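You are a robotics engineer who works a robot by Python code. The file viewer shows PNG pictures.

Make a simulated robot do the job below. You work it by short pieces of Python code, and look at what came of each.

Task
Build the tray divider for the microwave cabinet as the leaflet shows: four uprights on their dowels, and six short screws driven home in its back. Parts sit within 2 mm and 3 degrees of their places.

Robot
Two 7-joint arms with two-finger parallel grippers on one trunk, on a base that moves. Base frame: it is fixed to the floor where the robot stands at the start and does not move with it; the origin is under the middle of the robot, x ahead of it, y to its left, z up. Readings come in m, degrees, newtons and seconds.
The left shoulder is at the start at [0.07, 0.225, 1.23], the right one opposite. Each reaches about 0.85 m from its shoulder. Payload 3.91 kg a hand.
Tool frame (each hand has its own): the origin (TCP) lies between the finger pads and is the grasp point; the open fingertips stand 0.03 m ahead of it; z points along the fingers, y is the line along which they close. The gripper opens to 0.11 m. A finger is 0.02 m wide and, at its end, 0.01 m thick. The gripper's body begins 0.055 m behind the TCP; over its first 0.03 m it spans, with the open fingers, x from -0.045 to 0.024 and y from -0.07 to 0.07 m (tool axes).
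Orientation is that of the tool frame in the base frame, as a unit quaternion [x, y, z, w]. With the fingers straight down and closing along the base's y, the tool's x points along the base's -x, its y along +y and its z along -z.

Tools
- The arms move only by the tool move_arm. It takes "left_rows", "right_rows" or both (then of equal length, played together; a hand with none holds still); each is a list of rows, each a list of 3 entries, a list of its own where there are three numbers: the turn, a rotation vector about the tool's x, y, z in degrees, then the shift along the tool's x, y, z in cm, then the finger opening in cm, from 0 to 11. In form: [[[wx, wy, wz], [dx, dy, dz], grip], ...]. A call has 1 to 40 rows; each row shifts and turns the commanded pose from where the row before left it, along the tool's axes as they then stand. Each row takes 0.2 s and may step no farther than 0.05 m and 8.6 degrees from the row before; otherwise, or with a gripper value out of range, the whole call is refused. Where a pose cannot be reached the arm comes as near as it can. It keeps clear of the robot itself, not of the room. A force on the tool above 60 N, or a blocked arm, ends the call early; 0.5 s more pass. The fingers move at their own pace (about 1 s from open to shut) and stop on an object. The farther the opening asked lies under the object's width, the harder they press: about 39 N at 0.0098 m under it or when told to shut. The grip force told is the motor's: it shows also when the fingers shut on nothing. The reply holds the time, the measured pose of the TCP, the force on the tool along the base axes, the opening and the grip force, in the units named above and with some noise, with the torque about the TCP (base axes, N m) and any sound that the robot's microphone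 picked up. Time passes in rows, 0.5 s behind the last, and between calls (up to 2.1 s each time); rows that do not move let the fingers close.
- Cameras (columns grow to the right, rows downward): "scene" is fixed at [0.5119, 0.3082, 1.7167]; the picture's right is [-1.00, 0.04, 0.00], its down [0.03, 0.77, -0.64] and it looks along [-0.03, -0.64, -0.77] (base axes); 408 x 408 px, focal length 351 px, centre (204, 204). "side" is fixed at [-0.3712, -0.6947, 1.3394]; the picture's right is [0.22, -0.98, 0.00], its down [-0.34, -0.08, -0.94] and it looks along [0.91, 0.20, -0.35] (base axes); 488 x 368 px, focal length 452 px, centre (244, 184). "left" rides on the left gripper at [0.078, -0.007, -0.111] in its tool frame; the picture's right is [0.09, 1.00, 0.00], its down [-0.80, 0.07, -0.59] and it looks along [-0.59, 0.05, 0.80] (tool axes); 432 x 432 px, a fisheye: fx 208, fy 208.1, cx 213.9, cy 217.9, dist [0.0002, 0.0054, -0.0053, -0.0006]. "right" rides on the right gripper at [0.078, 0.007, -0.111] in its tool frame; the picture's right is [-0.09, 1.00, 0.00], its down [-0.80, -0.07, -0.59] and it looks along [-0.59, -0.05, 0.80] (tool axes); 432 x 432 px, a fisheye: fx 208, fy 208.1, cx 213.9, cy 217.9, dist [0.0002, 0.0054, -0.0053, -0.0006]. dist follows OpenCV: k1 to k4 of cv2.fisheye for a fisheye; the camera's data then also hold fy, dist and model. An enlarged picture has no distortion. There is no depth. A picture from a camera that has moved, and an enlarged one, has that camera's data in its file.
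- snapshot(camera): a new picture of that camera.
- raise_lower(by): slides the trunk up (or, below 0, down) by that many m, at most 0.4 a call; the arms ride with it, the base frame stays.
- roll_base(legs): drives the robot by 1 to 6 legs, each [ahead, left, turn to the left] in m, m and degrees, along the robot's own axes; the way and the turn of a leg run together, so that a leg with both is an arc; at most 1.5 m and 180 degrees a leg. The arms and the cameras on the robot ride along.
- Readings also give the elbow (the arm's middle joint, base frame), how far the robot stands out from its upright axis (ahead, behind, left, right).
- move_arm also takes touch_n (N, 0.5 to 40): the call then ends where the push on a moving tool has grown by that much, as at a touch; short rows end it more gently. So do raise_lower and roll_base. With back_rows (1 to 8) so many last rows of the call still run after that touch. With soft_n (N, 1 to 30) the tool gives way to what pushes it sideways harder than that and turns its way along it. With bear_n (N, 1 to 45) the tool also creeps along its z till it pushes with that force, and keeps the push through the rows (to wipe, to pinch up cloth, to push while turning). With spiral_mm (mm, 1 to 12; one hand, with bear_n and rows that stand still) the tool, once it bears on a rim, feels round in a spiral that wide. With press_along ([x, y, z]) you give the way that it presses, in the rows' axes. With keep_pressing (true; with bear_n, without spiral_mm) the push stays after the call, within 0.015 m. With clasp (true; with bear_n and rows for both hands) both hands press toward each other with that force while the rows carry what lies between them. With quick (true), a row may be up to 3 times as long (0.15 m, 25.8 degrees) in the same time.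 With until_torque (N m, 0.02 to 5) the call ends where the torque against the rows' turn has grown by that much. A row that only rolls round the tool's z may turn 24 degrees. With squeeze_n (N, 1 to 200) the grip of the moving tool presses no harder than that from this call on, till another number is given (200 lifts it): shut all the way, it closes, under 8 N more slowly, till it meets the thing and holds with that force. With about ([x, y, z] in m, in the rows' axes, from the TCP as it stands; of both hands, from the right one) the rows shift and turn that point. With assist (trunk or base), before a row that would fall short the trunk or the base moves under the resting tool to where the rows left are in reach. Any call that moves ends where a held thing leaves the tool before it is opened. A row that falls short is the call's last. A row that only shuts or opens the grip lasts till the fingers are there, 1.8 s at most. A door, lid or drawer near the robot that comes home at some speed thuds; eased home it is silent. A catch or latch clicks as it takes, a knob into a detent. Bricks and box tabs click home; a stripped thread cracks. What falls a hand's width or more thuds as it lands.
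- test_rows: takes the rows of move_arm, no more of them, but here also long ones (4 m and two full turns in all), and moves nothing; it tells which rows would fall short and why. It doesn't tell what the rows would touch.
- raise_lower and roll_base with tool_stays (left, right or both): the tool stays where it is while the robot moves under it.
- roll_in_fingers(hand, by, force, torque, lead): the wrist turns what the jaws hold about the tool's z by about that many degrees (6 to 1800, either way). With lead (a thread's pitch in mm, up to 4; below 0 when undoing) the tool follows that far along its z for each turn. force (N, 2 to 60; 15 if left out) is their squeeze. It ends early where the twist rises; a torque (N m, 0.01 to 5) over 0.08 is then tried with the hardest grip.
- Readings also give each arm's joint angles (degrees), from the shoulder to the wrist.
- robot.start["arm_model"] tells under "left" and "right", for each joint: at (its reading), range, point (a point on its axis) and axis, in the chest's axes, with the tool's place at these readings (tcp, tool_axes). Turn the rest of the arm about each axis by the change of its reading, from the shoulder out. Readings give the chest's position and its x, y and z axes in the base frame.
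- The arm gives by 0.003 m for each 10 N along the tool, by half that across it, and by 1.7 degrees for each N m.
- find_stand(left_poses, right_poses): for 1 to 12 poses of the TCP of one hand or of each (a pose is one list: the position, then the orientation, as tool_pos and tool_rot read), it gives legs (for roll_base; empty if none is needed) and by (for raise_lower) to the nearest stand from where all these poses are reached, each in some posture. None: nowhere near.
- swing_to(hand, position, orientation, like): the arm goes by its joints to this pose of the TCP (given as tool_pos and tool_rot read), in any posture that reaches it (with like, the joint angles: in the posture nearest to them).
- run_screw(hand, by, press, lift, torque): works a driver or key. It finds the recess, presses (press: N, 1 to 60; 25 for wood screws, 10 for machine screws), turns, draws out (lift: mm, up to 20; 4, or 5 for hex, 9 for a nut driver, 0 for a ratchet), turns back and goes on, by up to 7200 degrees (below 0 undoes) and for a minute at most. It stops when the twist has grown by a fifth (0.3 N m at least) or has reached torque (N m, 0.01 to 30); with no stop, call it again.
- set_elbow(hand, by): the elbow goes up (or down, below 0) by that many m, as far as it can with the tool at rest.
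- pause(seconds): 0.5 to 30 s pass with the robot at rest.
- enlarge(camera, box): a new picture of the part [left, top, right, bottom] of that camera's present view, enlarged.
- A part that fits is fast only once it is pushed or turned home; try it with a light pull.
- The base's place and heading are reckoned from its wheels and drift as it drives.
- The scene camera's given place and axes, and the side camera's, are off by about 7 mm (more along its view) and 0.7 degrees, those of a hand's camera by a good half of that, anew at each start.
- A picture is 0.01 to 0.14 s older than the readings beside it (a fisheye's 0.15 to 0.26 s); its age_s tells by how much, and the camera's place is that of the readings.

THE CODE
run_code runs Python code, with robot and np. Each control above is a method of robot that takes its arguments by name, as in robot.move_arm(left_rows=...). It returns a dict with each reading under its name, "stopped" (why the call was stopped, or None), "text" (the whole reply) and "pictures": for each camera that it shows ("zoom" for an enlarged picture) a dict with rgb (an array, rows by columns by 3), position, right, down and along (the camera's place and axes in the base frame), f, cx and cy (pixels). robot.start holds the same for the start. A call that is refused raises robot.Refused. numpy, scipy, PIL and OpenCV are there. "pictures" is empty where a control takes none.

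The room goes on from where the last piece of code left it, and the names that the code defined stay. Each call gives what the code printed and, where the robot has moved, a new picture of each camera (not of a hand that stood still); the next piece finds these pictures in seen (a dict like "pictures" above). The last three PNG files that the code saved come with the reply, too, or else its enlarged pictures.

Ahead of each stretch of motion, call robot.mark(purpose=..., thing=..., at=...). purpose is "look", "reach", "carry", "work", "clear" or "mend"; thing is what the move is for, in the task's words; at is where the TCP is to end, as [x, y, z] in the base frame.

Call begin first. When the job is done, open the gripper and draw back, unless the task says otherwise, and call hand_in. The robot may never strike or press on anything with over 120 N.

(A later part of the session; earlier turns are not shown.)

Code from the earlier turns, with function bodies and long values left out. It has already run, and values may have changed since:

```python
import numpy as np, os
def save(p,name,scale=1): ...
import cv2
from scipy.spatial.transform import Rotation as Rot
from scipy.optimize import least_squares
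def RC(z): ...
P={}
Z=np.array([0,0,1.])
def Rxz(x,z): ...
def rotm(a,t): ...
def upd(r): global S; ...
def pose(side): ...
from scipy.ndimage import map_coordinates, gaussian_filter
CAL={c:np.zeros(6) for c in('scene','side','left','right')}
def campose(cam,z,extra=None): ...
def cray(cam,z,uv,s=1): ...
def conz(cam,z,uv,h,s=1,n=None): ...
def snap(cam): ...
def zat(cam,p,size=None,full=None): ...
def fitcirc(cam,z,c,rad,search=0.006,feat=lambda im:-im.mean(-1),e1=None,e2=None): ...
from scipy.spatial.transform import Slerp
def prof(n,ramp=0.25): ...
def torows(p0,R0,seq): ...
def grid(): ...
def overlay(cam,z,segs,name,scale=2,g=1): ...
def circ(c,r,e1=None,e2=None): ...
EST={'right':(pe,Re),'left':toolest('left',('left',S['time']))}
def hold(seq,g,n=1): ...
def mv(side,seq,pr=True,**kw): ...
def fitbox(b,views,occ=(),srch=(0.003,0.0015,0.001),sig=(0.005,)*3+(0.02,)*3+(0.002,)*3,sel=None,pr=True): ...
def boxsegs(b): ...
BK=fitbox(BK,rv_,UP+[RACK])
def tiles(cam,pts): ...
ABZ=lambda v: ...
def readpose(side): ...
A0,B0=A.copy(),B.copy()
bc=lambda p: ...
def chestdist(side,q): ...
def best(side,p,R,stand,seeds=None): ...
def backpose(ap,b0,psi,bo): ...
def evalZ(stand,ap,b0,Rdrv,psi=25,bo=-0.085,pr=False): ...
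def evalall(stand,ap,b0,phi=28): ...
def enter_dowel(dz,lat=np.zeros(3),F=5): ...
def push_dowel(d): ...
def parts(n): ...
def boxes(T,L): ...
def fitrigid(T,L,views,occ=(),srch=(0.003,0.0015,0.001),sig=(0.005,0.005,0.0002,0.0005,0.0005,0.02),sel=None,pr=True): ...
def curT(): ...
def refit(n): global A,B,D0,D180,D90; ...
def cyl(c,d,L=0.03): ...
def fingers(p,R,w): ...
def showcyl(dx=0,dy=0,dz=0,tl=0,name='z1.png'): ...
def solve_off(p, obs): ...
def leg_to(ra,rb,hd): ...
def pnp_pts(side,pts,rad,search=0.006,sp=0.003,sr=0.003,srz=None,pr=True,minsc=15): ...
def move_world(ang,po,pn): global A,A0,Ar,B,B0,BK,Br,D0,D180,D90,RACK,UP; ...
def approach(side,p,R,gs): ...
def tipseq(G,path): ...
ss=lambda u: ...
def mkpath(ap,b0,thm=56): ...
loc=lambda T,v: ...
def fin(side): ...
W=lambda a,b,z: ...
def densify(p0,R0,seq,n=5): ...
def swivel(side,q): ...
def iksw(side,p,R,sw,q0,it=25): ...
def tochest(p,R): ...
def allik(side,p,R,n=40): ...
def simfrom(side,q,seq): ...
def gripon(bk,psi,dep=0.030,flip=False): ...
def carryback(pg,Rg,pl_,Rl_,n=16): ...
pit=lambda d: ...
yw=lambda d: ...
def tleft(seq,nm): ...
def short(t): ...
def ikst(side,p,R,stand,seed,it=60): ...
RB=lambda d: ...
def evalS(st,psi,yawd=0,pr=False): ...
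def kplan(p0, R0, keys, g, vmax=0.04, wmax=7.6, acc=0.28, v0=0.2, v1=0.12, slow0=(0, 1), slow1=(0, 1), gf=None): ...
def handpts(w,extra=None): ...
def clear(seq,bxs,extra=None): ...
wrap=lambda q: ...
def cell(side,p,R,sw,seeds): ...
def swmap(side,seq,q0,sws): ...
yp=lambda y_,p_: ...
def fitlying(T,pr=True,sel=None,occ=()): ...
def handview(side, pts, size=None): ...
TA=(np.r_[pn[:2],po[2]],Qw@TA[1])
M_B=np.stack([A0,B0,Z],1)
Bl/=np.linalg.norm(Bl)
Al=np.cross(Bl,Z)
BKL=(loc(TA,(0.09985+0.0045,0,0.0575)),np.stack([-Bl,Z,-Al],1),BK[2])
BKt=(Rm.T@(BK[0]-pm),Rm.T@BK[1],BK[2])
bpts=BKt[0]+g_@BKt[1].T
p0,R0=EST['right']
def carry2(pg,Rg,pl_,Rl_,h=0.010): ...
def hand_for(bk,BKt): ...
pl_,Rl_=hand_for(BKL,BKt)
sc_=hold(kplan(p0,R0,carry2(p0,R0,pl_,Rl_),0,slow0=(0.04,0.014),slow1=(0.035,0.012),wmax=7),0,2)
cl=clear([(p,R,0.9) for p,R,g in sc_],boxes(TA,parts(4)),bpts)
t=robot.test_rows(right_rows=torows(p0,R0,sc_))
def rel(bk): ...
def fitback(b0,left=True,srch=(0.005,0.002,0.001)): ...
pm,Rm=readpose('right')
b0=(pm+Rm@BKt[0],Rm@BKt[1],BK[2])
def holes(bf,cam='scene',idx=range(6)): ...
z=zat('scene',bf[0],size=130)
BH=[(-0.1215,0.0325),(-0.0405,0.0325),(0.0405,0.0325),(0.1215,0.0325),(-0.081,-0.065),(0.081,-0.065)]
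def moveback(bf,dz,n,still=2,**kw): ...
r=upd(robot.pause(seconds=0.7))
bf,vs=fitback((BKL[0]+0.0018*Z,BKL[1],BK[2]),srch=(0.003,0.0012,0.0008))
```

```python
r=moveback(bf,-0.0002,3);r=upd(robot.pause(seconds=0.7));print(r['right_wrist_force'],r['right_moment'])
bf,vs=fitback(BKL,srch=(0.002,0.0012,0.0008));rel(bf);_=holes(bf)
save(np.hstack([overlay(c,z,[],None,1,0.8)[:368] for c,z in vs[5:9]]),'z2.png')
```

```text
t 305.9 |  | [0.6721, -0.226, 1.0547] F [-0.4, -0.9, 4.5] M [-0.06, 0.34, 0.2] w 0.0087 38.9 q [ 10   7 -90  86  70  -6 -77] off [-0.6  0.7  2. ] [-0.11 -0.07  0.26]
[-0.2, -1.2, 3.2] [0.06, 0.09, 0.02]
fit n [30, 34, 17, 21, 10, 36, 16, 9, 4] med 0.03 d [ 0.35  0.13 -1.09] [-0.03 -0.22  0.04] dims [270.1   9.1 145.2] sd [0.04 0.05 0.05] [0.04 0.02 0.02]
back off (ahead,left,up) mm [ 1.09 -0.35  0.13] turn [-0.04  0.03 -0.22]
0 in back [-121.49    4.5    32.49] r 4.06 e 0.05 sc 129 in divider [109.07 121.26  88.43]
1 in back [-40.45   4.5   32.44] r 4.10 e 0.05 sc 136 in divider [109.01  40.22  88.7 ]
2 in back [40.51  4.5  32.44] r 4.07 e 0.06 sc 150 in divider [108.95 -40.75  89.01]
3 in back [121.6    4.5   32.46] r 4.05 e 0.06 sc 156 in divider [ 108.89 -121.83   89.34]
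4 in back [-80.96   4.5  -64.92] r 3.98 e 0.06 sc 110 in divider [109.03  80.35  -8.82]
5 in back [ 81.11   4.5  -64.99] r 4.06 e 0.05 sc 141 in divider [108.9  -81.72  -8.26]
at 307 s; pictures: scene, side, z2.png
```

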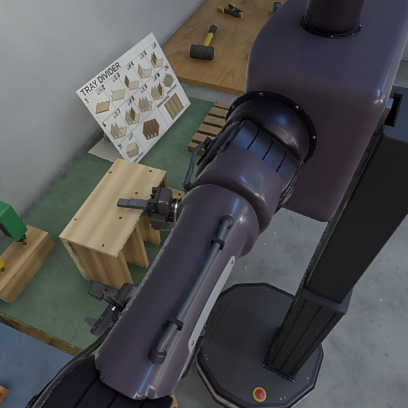

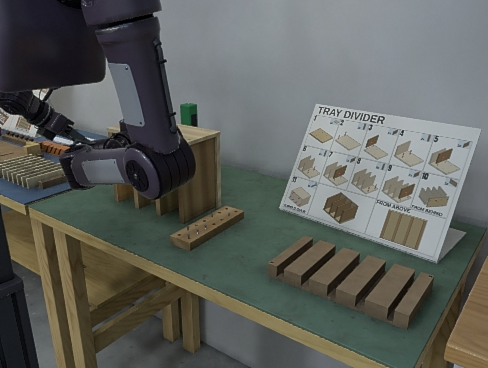

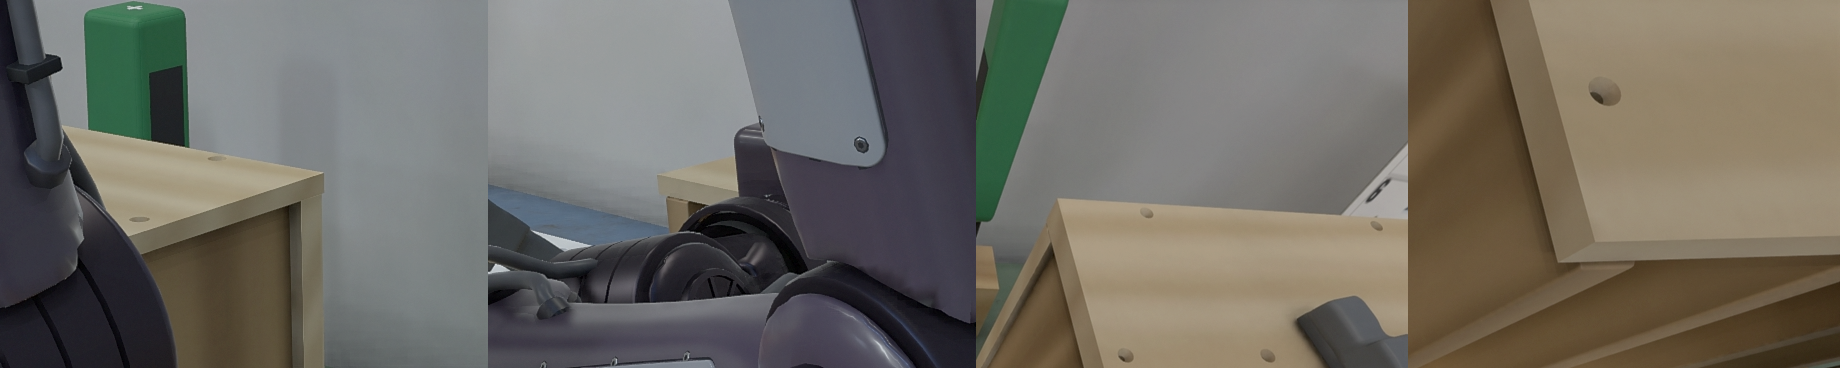

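```python
def nudgeback(da,db,dz,dyaw,n=2):
    p0,R0=EST['right'];seq=[]
    for t in np.arange(1,n+1)/n:
        Q=rotm(Z,np.radians(dyaw*t));seq.append((BKL[0]+(da*Al+db*Bl+dz*Z)*t/1000+Q@(p0-BKL[0]),Q@R0,0))
    r=mv('right',hold(seq,0,2));EST['right']=seq[-1][:2];r=upd(robot.pause(seconds=0.7));print(r['right_wrist_force'],r['right_moment'])
nudgeback(-1.4,0.35,0.7,0.15)
bf,vs=fitback(BKL,srch=(0.002,0.0012,0.0008));rel(bf);_=holes(bf)
save(np.hstack([overlay(c,z,[],None,1,0.8)[:368] for c,z in vs[5:9]]),'z2.png')
```

```text
t 307.5 |  | [0.6715, -0.2265, 1.055] F [1.3, -2.3, 1.9] M [-0.03, 0.11, -0.05] w 0.0087 39.1 q [ 10   7 -90  86  70  -6 -77] off [ 0.  -0.6  1.6] [-0.06 -0.13  0.05]
[0.8, -1.2, 3.5] [0.01, 0.06, -0.02]
fit n [29, 33, 18, 24, 10, 37, 14, 40, 23] med 0.07 d [-0.31 -0.25 -0.03] [-0.05 -0.28  0.19] dims [270.1   9.1 145.2] sd [0.05 0.04 0.05] [0.04 0.03 0.02]
back off (ahead,left,up) mm [ 0.03  0.31 -0.25] turn [-0.19  0.05 -0.28]
0 in back [-121.34    4.5    32.29] r 4.03 e 0.10 sc 122 in divider [108.39 121.82  89.15]
1 in back [-40.29   4.5   32.39] r 4.07 e 0.06 sc 134 in divider [108.54  40.78  89.65]
2 in back [40.58  4.5  32.45] r 4.05 e 0.06 sc 152 in divider [108.69 -40.1   90.12]
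3 in back [121.5   4.5  32.5] r 4.08 e 0.07 sc 154 in divider [ 108.83 -121.01   90.57]
4 in back [-80.85   4.5  -65.14] r 4.01 e 0.08 sc 100 in divider [108.42  80.85  -8.08]
5 in back [ 81.07   4.5  -65.02] r 4.07 e 0.06 sc 144 in divider [108.72 -81.07  -7.15]
at 308 s; pictures: scene, side, z2.png
```

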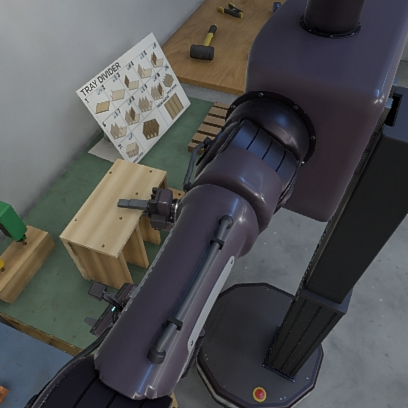

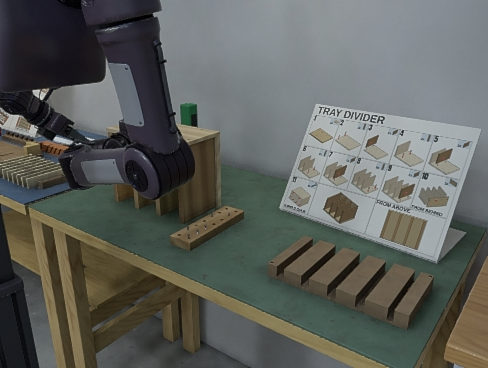

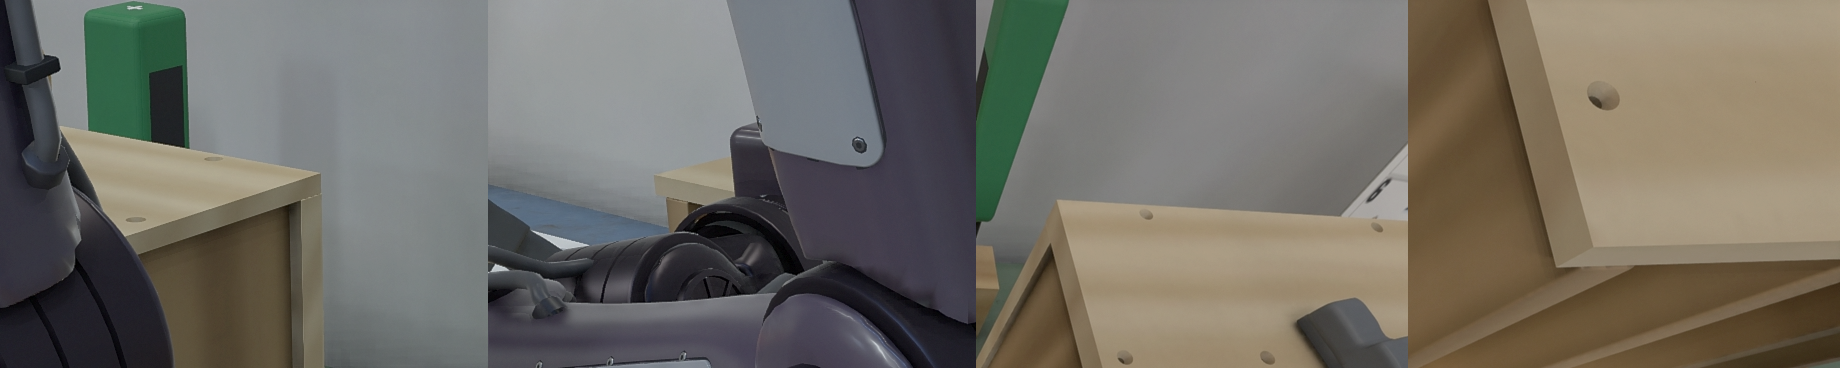

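```python
def holeoff(idx=range(6),cam='scene',pr=True):
    f=snap(cam);a=[];d=[]
    for i in idx:
        c=BKL[0]+BKL[1]@[BH[i][0],0.0046,BH[i][1]];z=zat(cam,c,full=f)
        p,r_,e,sc=fitcirc(cam,z,c,0.004,0.003,feat=lambda im:np.abs(im-np.median(im,(0,1))).sum(-1),e1=-Bl,e2=-Al)
        if e<0.00015 and abs(r_-0.00405)<0.0003: a.append(np.array([Al,Bl])@(c-BKL[0]));d.append(np.array([Al,Bl])@(p-c));print(i,(d[-1]*1000).round(2),end=' ')
    a=np.array(a);d=np.array(d);J=np.concatenate([np.array([[1,0,-x[1]],[0,1,x[0]]]) for x in a]);s=np.linalg.lstsq(J,d.ravel(),rcond=None)[0]
    print('| ahead %.2f left %.2f mm, yaw %.2f deg'%(s[0]*1000,s[1]*1000,np.degrees(s[2])));return s
s=holeoff()
nudgeback(-s[0]*1000*0.6,-s[1]*1000*0.6,0.0,-np.degrees(s[2])*1.15)
s=holeoff()
```

```text
0 [0.45 0.66] 1 [0.11 0.56] 2 [-0.24  0.54] 3 [-0.53  0.42] 4 [0.1  0.21] 5 [-0.46  0.05] | ahead -0.09 left 0.41 mm, yaw -0.23 deg
t 309.1 |  | [0.6715, -0.2265, 1.055] F [1.5, -1.5, 3.1] M [-0.05, 0.05, -0.02] w 0.0087 39.0 q [ 10   7 -90  86  70  -6 -77] off [ 0.1 -0.2  1.6] [-0.06 -0.13 -0.21]
[1.2, -1.4, 3.3] [-0.02, 0.07, 0.01]
0 [0.36 0.67] 1 [0.09 0.56] 2 [-0.27  0.58] 3 [-0.59  0.42] 4 [0.09 0.21] 5 [-0.49  0.06] | ahead -0.14 left 0.42 mm, yaw -0.23 deg
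at 310 s; pictures: scene, side, 1483_zoom.png, 1484_zoom.png, 1485_zoom.png
```

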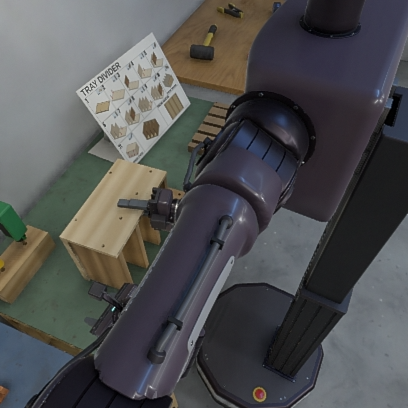

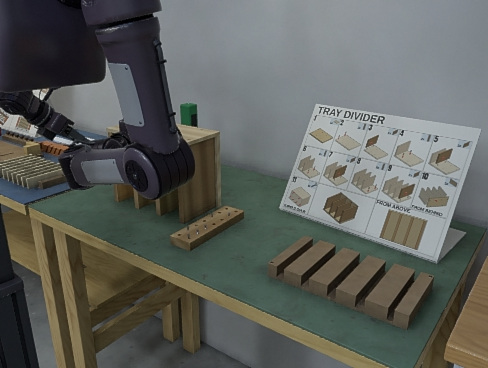

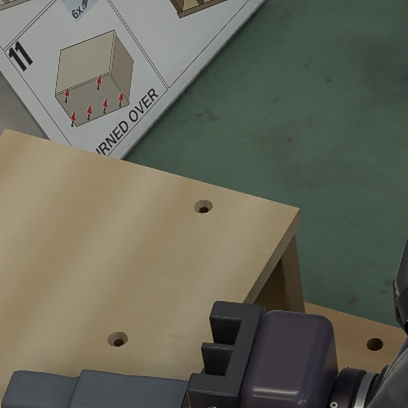

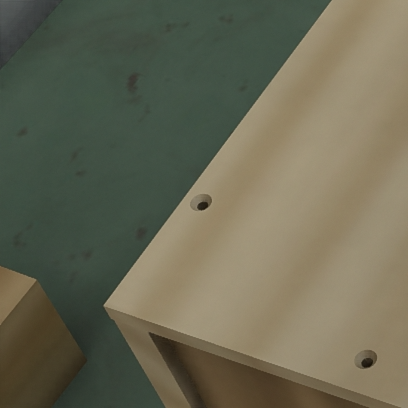

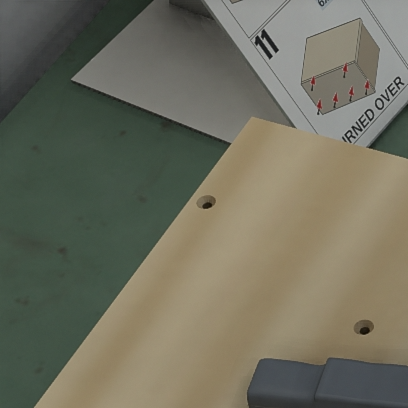

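```python
ED=P['edh'].copy()
v=handview('left',[ED+0.09*Z],150)+[('side',zat('side',ED+0.14*Z)),('scene',zat('scene',ED+0.06*Z))]
DB=(ED*[1,1,0]+1.022*Z,np.stack([A0,B0,Z],1),np.array([0.036,0.030,0.108]))
segs=boxsegs(DB)+[[ED,ED+0.17*Z]]
for (c,z),n in zip(v,('z1','z2','z3')): save(overlay(c,z,segs,None,2,0.8),n+'.png')
```

```text
at 310 s; pictures: z1.png, z2.png, z3.png
```

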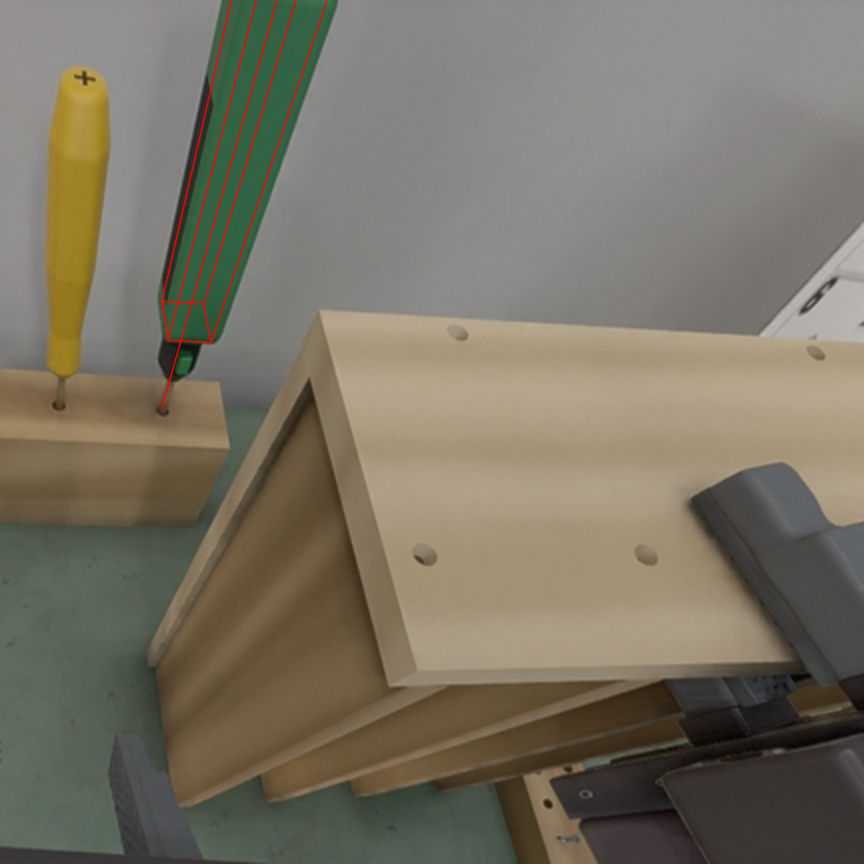

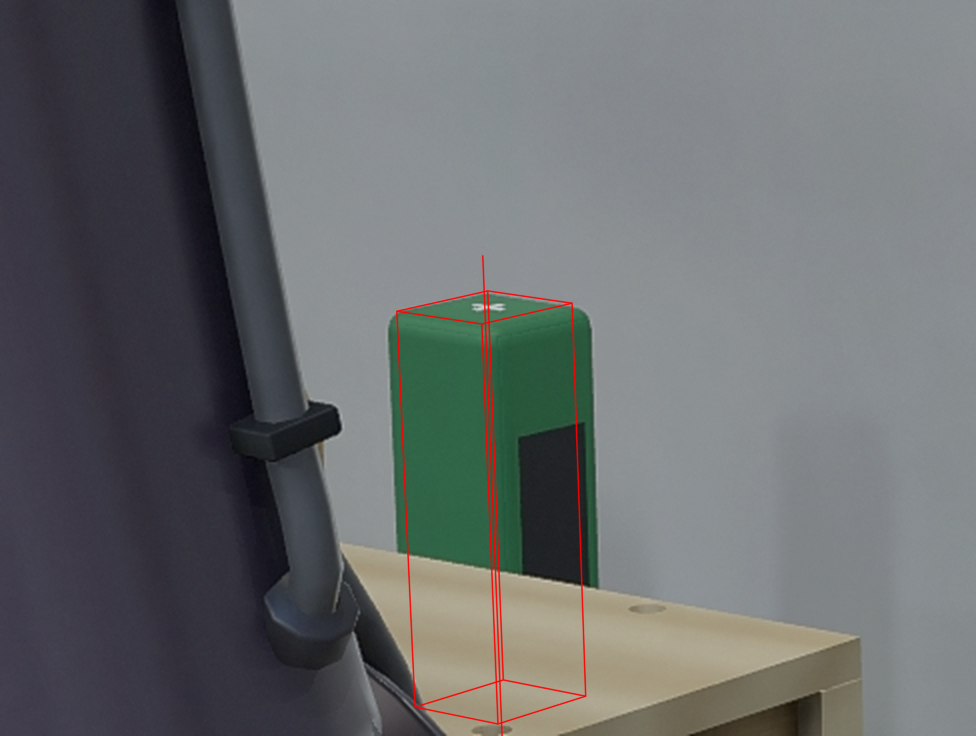

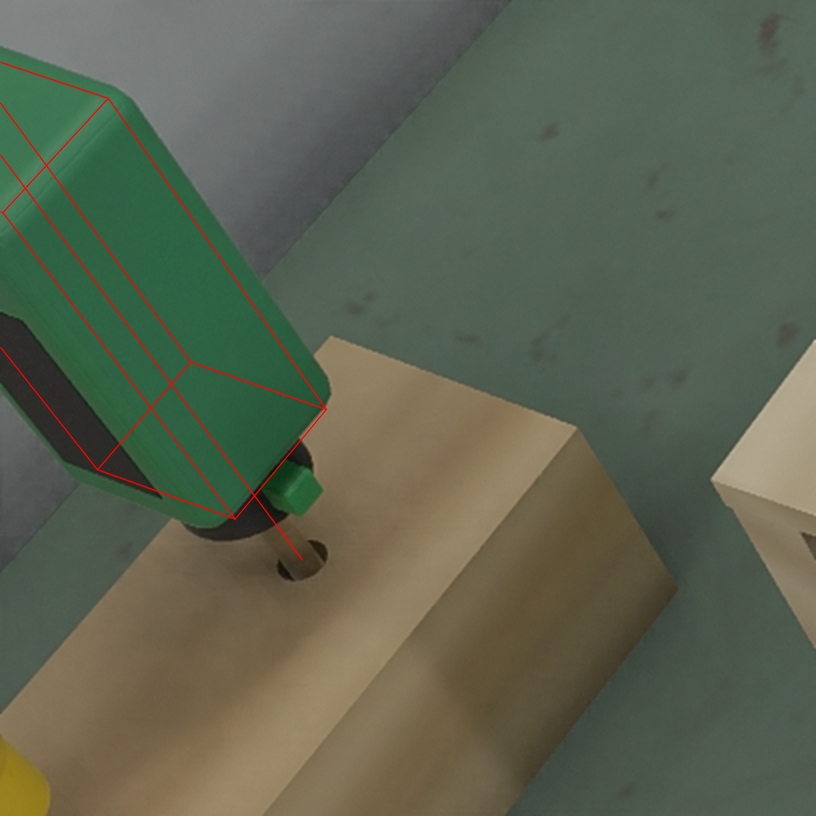

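```python
def greenpts(c,z,box=None):
    im=gaussian_filter(z['rgb'].astype(float),(0.7,0.7,0));g=(im[...,1]-im[...,0])/(im.sum(-1)/3+10)
    m=(g>0.42).astype(np.uint8);cs,_=cv2.findContours(cv2.resize(g,None,fx=3,fy=3,interpolation=cv2.INTER_CUBIC).__gt__(0.36).astype(np.uint8),cv2.RETR_EXTERNAL,cv2.CHAIN_APPROX_NONE)
    p=(max(cs,key=len)[:,0]+0.5)/3;H,Wd=g.shape;p=p[(p[:,0]>3)&(p[:,0]<Wd-3)&(p[:,1]>3)&(p[:,1]<H-3)];return p[::14]
v=handview('left',[ED+0.07*Z,ED+0.13*Z],80)+v[1:]
rays=[]
for c,z in v:
    rays+=[cray(c,z,u) for u in greenpts(c,z)]
O=np.array([r_[0] for r_ in rays]);Dr=np.array([r_[1] for r_ in rays]);tt=((ED+0.1*Z-O)*Dr).sum(1)[:,None]+np.linspace(-0.08,0.08,161)
PT=O[:,None]+tt[...,None]*Dr[:,None]
def drvR(x): return rotm(Z,x[2])@cv2.Rodrigues(x[8]*A0+x[9]*B0)[0]@M_B
def fr(x):
    R=drvR(x);c=np.r_[ED[:2]+(x[0]*A0+x[1]*B0)[:2],(x[6]+x[7])/2];h=np.array([x[3],x[4],x[6]-x[7]])/2-x[5]
    q=np.abs((PT-c)@R)-h;sd=np.linalg.norm(np.maximum(q,0),axis=-1)+np.minimum(q.max(-1),0)-x[5]
    return np.r_[sd.min(1)/0.0003,x[8]/0.01,x[9]/0.01,x[2]/0.03]
s=least_squares(fr,[0,0,0,0.042,0.038,0.005,1.076,0.968,0,0],loss='cauchy',x_scale=0.001);x=s.x
print((x[[0,1,3,4,5]]*1000).round(1),x[6:8],np.degrees(x[[2,8,9]]).round(2),np.median(np.abs(s.fun))*0.3,len(O))
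DB=(np.r_[ED[:2]+(x[0]*A0+x[1]*B0)[:2],(x[6]+x[7])/2],drvR(x),np.array([x[3],x[4],x[6]-x[7]]))
c,z=v[2];print('mark',ABZ(conz(c,z,(488,307),x[6],s=2)-DB[0]))
for u in((519,437),(584,422)): print('pad',((conz(c,z,u,DB[0]-DB[1][:,1]*x[4]/2,s=2,n=DB[1][:,1])-DB[0])@DB[1]*1000).round(1))
c,z=v[3]
for u in((22,319),(162,497),(57,460)): print('pad',((conz(c,z,u,DB[0]+DB[1][:,1]*x[4]/2,s=2,n=DB[1][:,1])-DB[0])@DB[1]*1000).round(1))
save(np.hstack([overlay(c,z,boxsegs(DB),None,1,0.8)[:368] for c,z in v]),'z2.png')
```

```text
[ 0.4 -0.9 38.7 36.6 -9.6] [1.0744 0.9681] [ 0.11 -0.14  0.09] 0.38596429809445965 419
mark [ 6.79  6.34 53.1 ]
pad [-10.4 -18.3  23.9]
pad [ 15.9 -18.3  23.5]
pad [-2.9 18.3 15.3]
pad [ -3.   18.3 -49.6]
pad [ 24.6  18.3 -49.8]
at 310 s; pictures: z2.png
```

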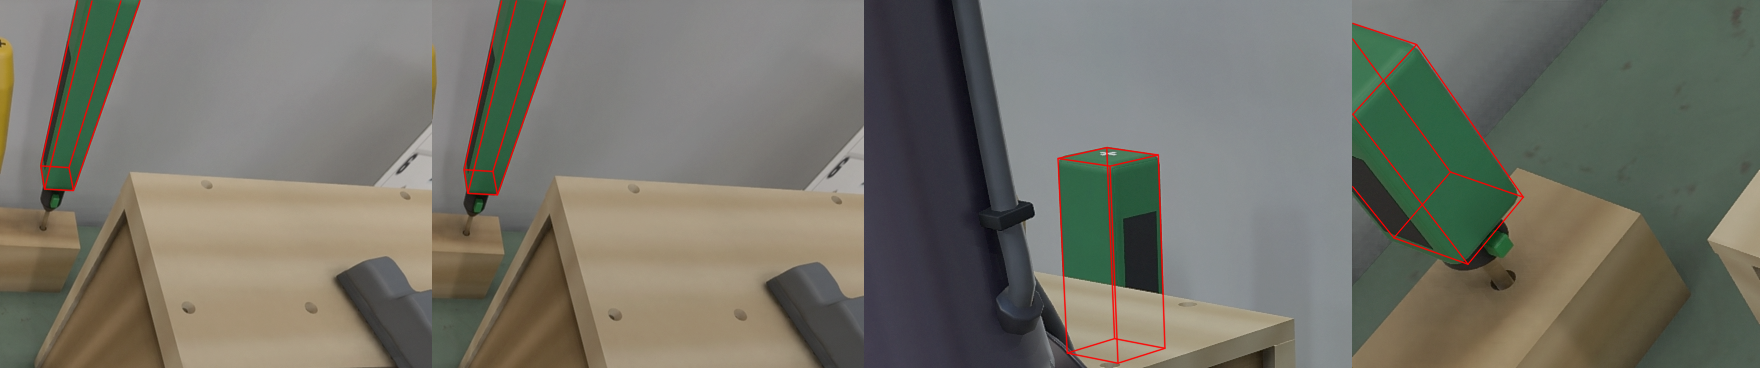

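```python
s=least_squares(fr,[0,0,0,0.044,0.043,0.006,1.076,0.968,0,0],loss='cauchy',x_scale=0.001,bounds=([-0.01,-0.01,-0.2,0.02,0.02,0.003,1.06,0.95,-0.1,-0.1],[0.01,0.01,0.2,0.06,0.06,0.012,1.09,0.98,0.1,0.1]));x=s.x
print((x[[0,1,3,4,5]]*1000).round(1),x[6:8],np.degrees(x[[2,8,9]]).round(2),np.median(np.abs(s.fun))*0.3,len(O))
DB=(np.r_[ED[:2]+(x[0]*A0+x[1]*B0)[:2],(x[6]+x[7])/2],drvR(x),np.array([x[3],x[4],x[6]-x[7]]))
c,z=v[2];print('mark',ABZ(conz(c,z,(488,307),x[6],s=2)-DB[0]))
for u in((519,437),(584,422)): print('pad',((conz(c,z,u,DB[0]-DB[1][:,1]*x[4]/2,s=2,n=DB[1][:,1])-DB[0])@DB[1]*1000).round(1))
c,z=v[3]
for u in((22,319),(162,497),(57,460)): print('pad',((conz(c,z,u,DB[0]+DB[1][:,1]*x[4]/2,s=2,n=DB[1][:,1])-DB[0])@DB[1]*1000).round(1))
save(np.hstack([overlay(c,z,boxsegs(DB),None,1,0.8)[:368] for c,z in v]),'z2.png')
```

```text
[ 0.4 -1.  40.9 38.5  4. ] [1.0749 0.9678] [-1.63 -0.14  0.11] 0.4006832297897816 419
mark [ 4.85  4.55 53.54]
pad [-10.5 -19.3  24. ]
pad [ 14.9 -19.3  23.9]
pad [-5.8 19.3 17.8]
pad [ -5.9  19.3 -46.8]
pad [ 23.6  19.3 -49.3]
at 310 s; pictures: z2.png
```

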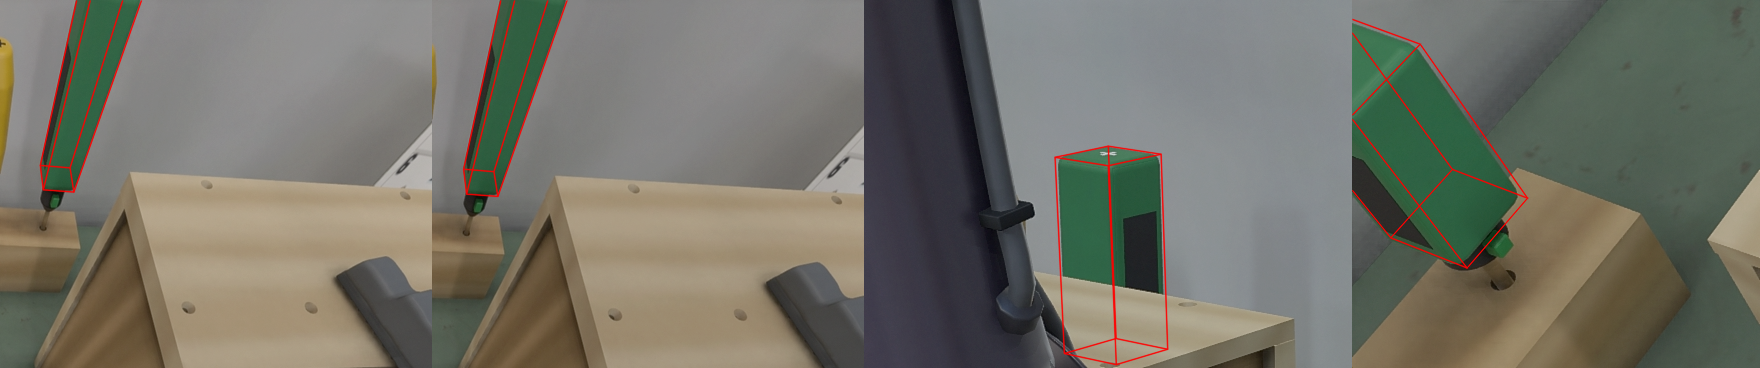

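```python
EST['left']=readpose('left');p0,R0=EST['left']
RD=Rxz(-A0,-Z);yw0=lambda d,p_=0:rotm(Z,np.radians(d))@rotm(B0,np.radians(p_))@Rxz(A0,-Z)
gd=ED*[1,1,0]+(1.0765-0.055)*Z
keys=[(W(0.68,0.31,1.07),yw0(12,-30)),(W(0.74,0.31,1.12),yw0(50,-10)),(W(0.83,0.28,1.14),yw0(100,0)),(W(0.92,0.22,1.135),yw0(150,0)),(gd+0.105*Z-0.008*A0+0.005*B0,yw0(178,0)),(gd+0.075*Z,RD),(gd+0.012*Z,RD)]
sl=hold(kplan(p0,R0,keys,7.0,slow1=(0.08,0.018),wmax=8.2),7.0,1)
YEL=(P['mdh']*[1,1,0]+0.985*Z,M_B,np.array([0.028,0.028,0.13]))
print(len(sl),clear(sl,boxes(TA,parts(4))+[BKL]),clear(sl,[DB]),clear(sl,[YEL]))
t=robot.test_rows(left_rows=torows(p0,R0,sl+[(gd,RD,7),(gd+0.04*Z,RD,7),(gd+0.08*Z,RD,7)]));print(t['text'])
```

```text
32 [ 58  58  61  63  64  68  71  76  81  86  91  94  99 102  93  82  70  60  58  60  70  86 106 129 148 158 148 133 117 103  95  95] [294 287 276 264 250 237 225 213 202 191 180 165 151 138 126 116 107  98  88  77  65  55  40  27  25  17  15  15  15  14  14  14] [295 290 278 264 249 235 221 208 195 182 168 155 142 130 117 105  94  84  75  68  62  57  54  52  49  39  25  18  18  18  18  18]
every row is in reach
at 310 s; pictures: scene, side
```

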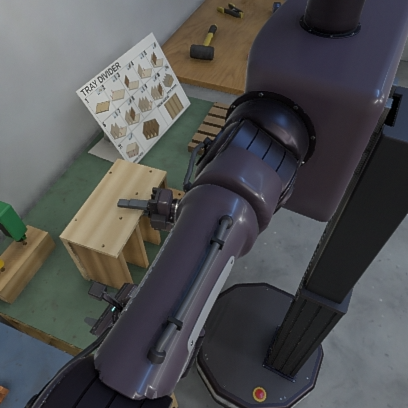

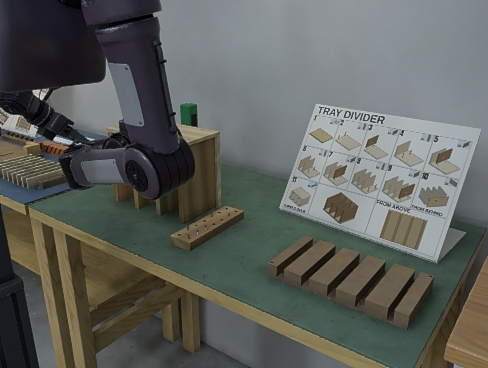

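```python
sl=[(p,R,6.4) for p,R,g in sl]
robot.mark(purpose='reach',thing='the electric driver',at=gd.tolist())
r=mv('left',sl);r=upd(robot.pause(seconds=0.5));print(r['right_wrist_force'],r['right_tool_pos'],r['chest position'])
f=snap('left');v=handview('left',[ED+0.05*Z],150)
save(overlay('left',v[0][1],boxsegs(DB)+[circ(ED,0.0045)],None,2,0.8),'z1.png')
```

```text
t 317.7 |  | [0.9779, -0.2192, 1.0351] F [0.3, 0.1, -0.5] M [0.01, 0.03, 0.0] w 0.0636 0.1 q [  86   18 -119   34  -69   22  118] off [-0.1  0.9  1.6] [ 0.07 -0.25 -0.11]
[-1.4, -0.1, 2.4] [0.671, -0.2268, 1.0546] [0.2836, -0.1456, 1.4136]
at 318 s; pictures: scene, left, side, z1.png
```

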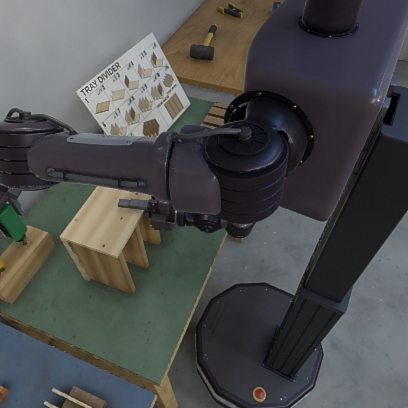

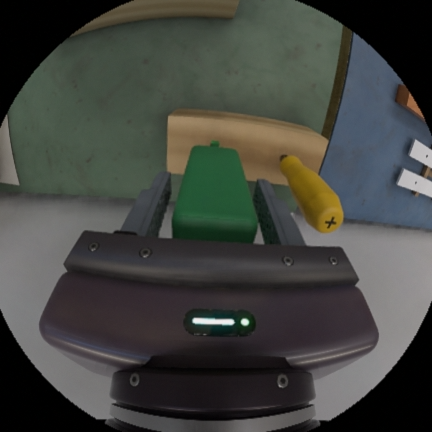

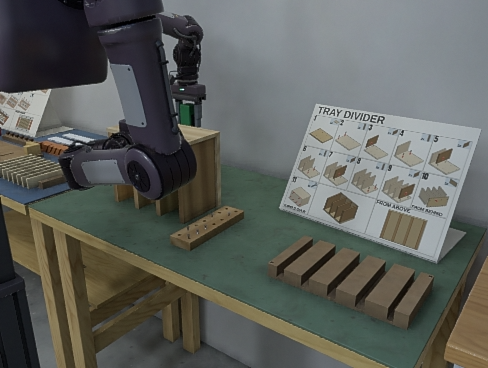

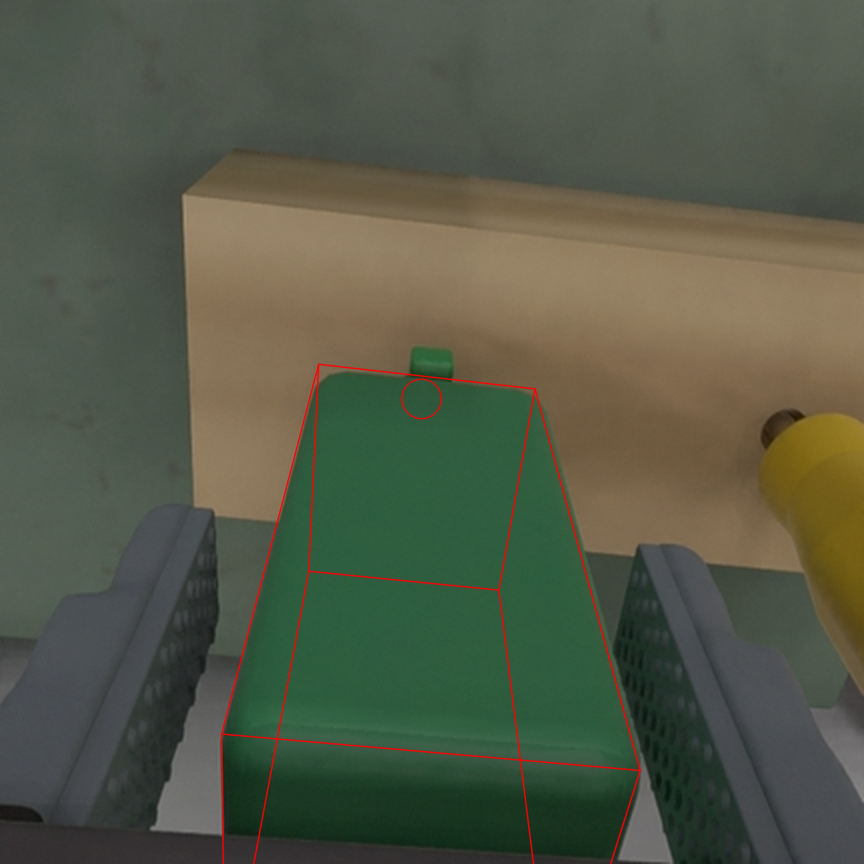

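```python
EST['left']=readpose('left');p0,R0=EST['left'];print(ABZ(p0-gd))
n=7;sp=Slerp([0,1],Rot.from_matrix([R0,RD]))
seq=[(np.r_[(p0+(gd-p0)*min(1,(k+1)/2))[:2],z],sp(min(1,(k+1)/2)).as_matrix(),5.0) for k,z in enumerate(gd[2]+np.array([0.009,0.005,0.003,0.001,-0.001,-0.003,-0.005]))]
r=mv('left',seq,touch_n=2.0)
print(ABZ(pose('left')[0]-gd))
```

```text
[-0.15  0.26 13.91]
t 319.9 | stopped in row 6 (left hand): the force on the tool changed  | [0.9782, -0.2223, 1.0217] F [0.6, 0.0, 1.0] M [0.01, 0.06, 0.01] w 0.0495 0.2 q [  84   15 -120   29  -68   24  117] off [ 0.2 -2.2  5.2] [ 0.   -0.    0.14]
[ 0.99 -1.92  0.2 ]
at 320 s; pictures: scene, left, side
```

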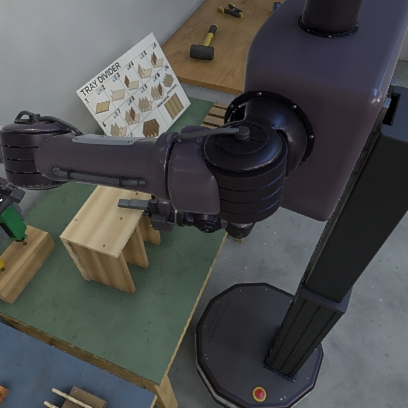

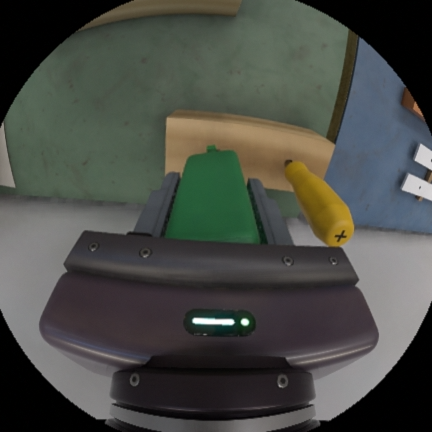

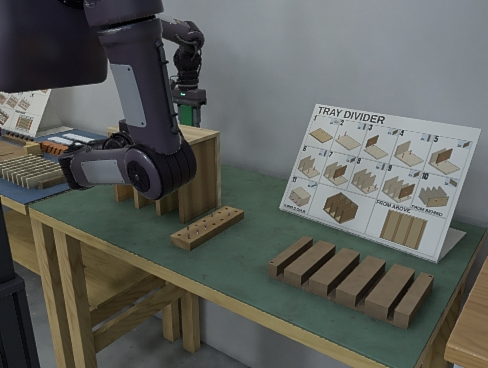

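```python
pm,Rm=readpose('left');print(ABZ(pm-gd))
v=handview('left',[ED+0.06*Z],130)
save(overlay('left',v[0][1],boxsegs(DB)+[circ(ED,0.0045),circ(P['mdh'],0.0045)]+fingers(pm,Rm,0.0495),None,2,0.8),'z1.png')
z=zat('scene',ED+0.07*Z);save(overlay('scene',z,boxsegs(DB)+[[ED,ED+0.17*Z]],None,2,0.8),'z2.png')
z=zat('side',ED+0.13*Z);save(overlay('side',z,boxsegs(DB)+fingers(pm,Rm,0.0495),None,2,0.8),'z3.png')
```

```text
[ 1.45 -1.38  0.03]
at 326 s; pictures: z1.png, z2.png, z3.png
```

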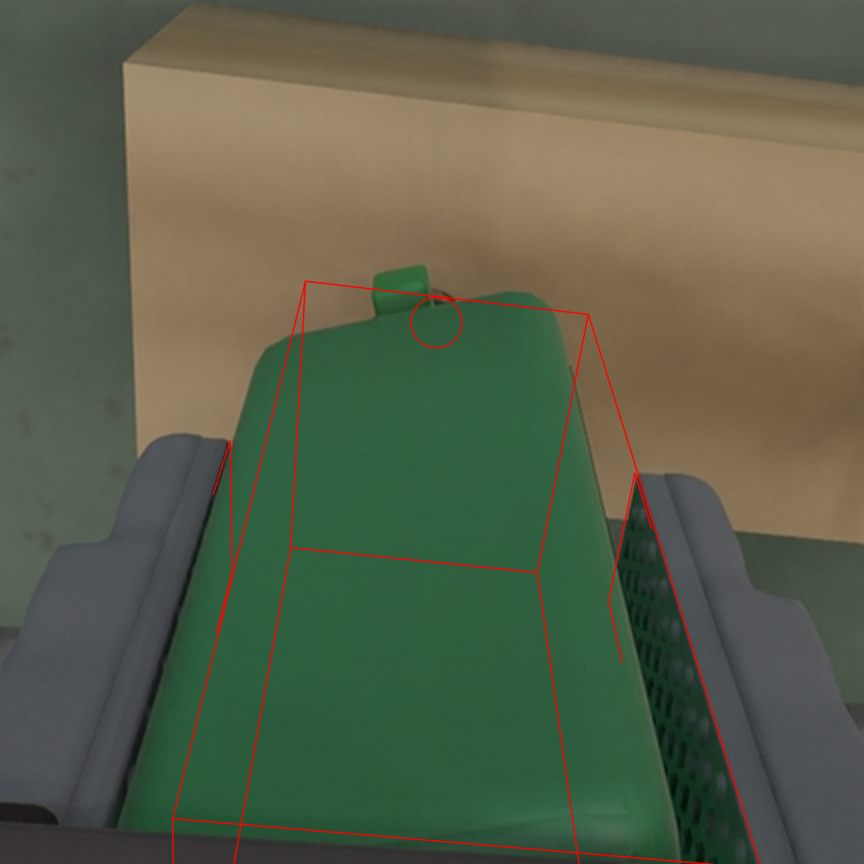

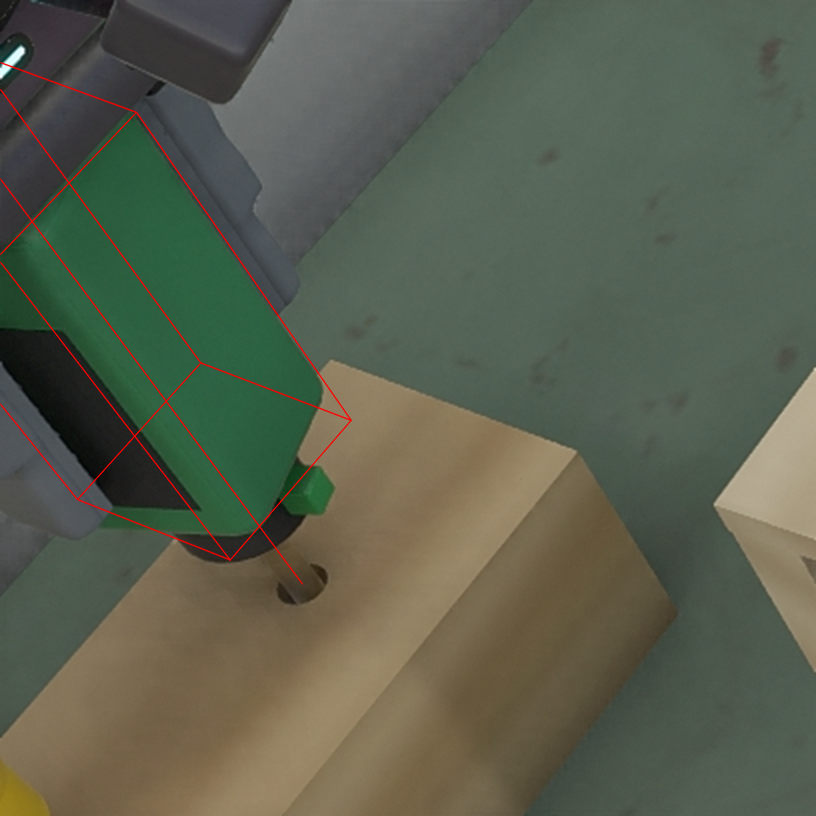

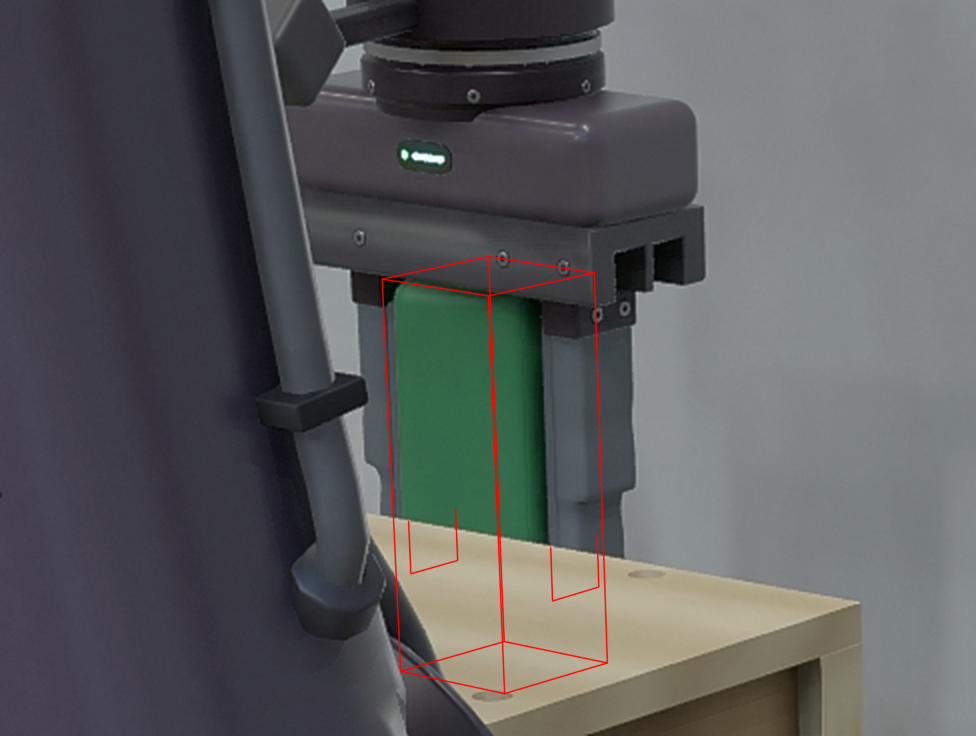

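```python
EST['left']=(pm,Rm)
tg=gd+0.0003*Z+0.0003*A0
r=mv('left',approach('left',tg,RD,[(1,5.0),(1,0),(1,0),(1,0),(1,0)]),squeeze_n=200);print(r.get('left_mean force'))
pm,Rm=readpose('left');print(ABZ(pm-gd))
v=handview('left',[ED+0.06*Z],130)
save(overlay('left',v[0][1],boxsegs(DB)+[circ(ED,0.0045),circ(P['mdh'],0.0045)],None,2,0.8),'z1.png')
z=zat('scene',ED+0.07*Z);save(overlay('scene',z,boxsegs(DB)+[[ED,ED+0.17*Z]],None,2,0.8),'z2.png')
```

```text
t 329.4 |  | [0.9787, -0.2196, 1.0216] F [-0.7, 0.2, 0.6] M [0.01, 0.06, -0.01] w 0.0469 39.3 q [  84   16 -119   31  -68   23  118] off [ 0.4  0.7 -0.2] [-0.    0.    0.14]
[-0.55, -0.23, 0.16]
[0.18 0.74 0.39]
at 330 s; pictures: scene, left, side, z1.png, z2.png
```

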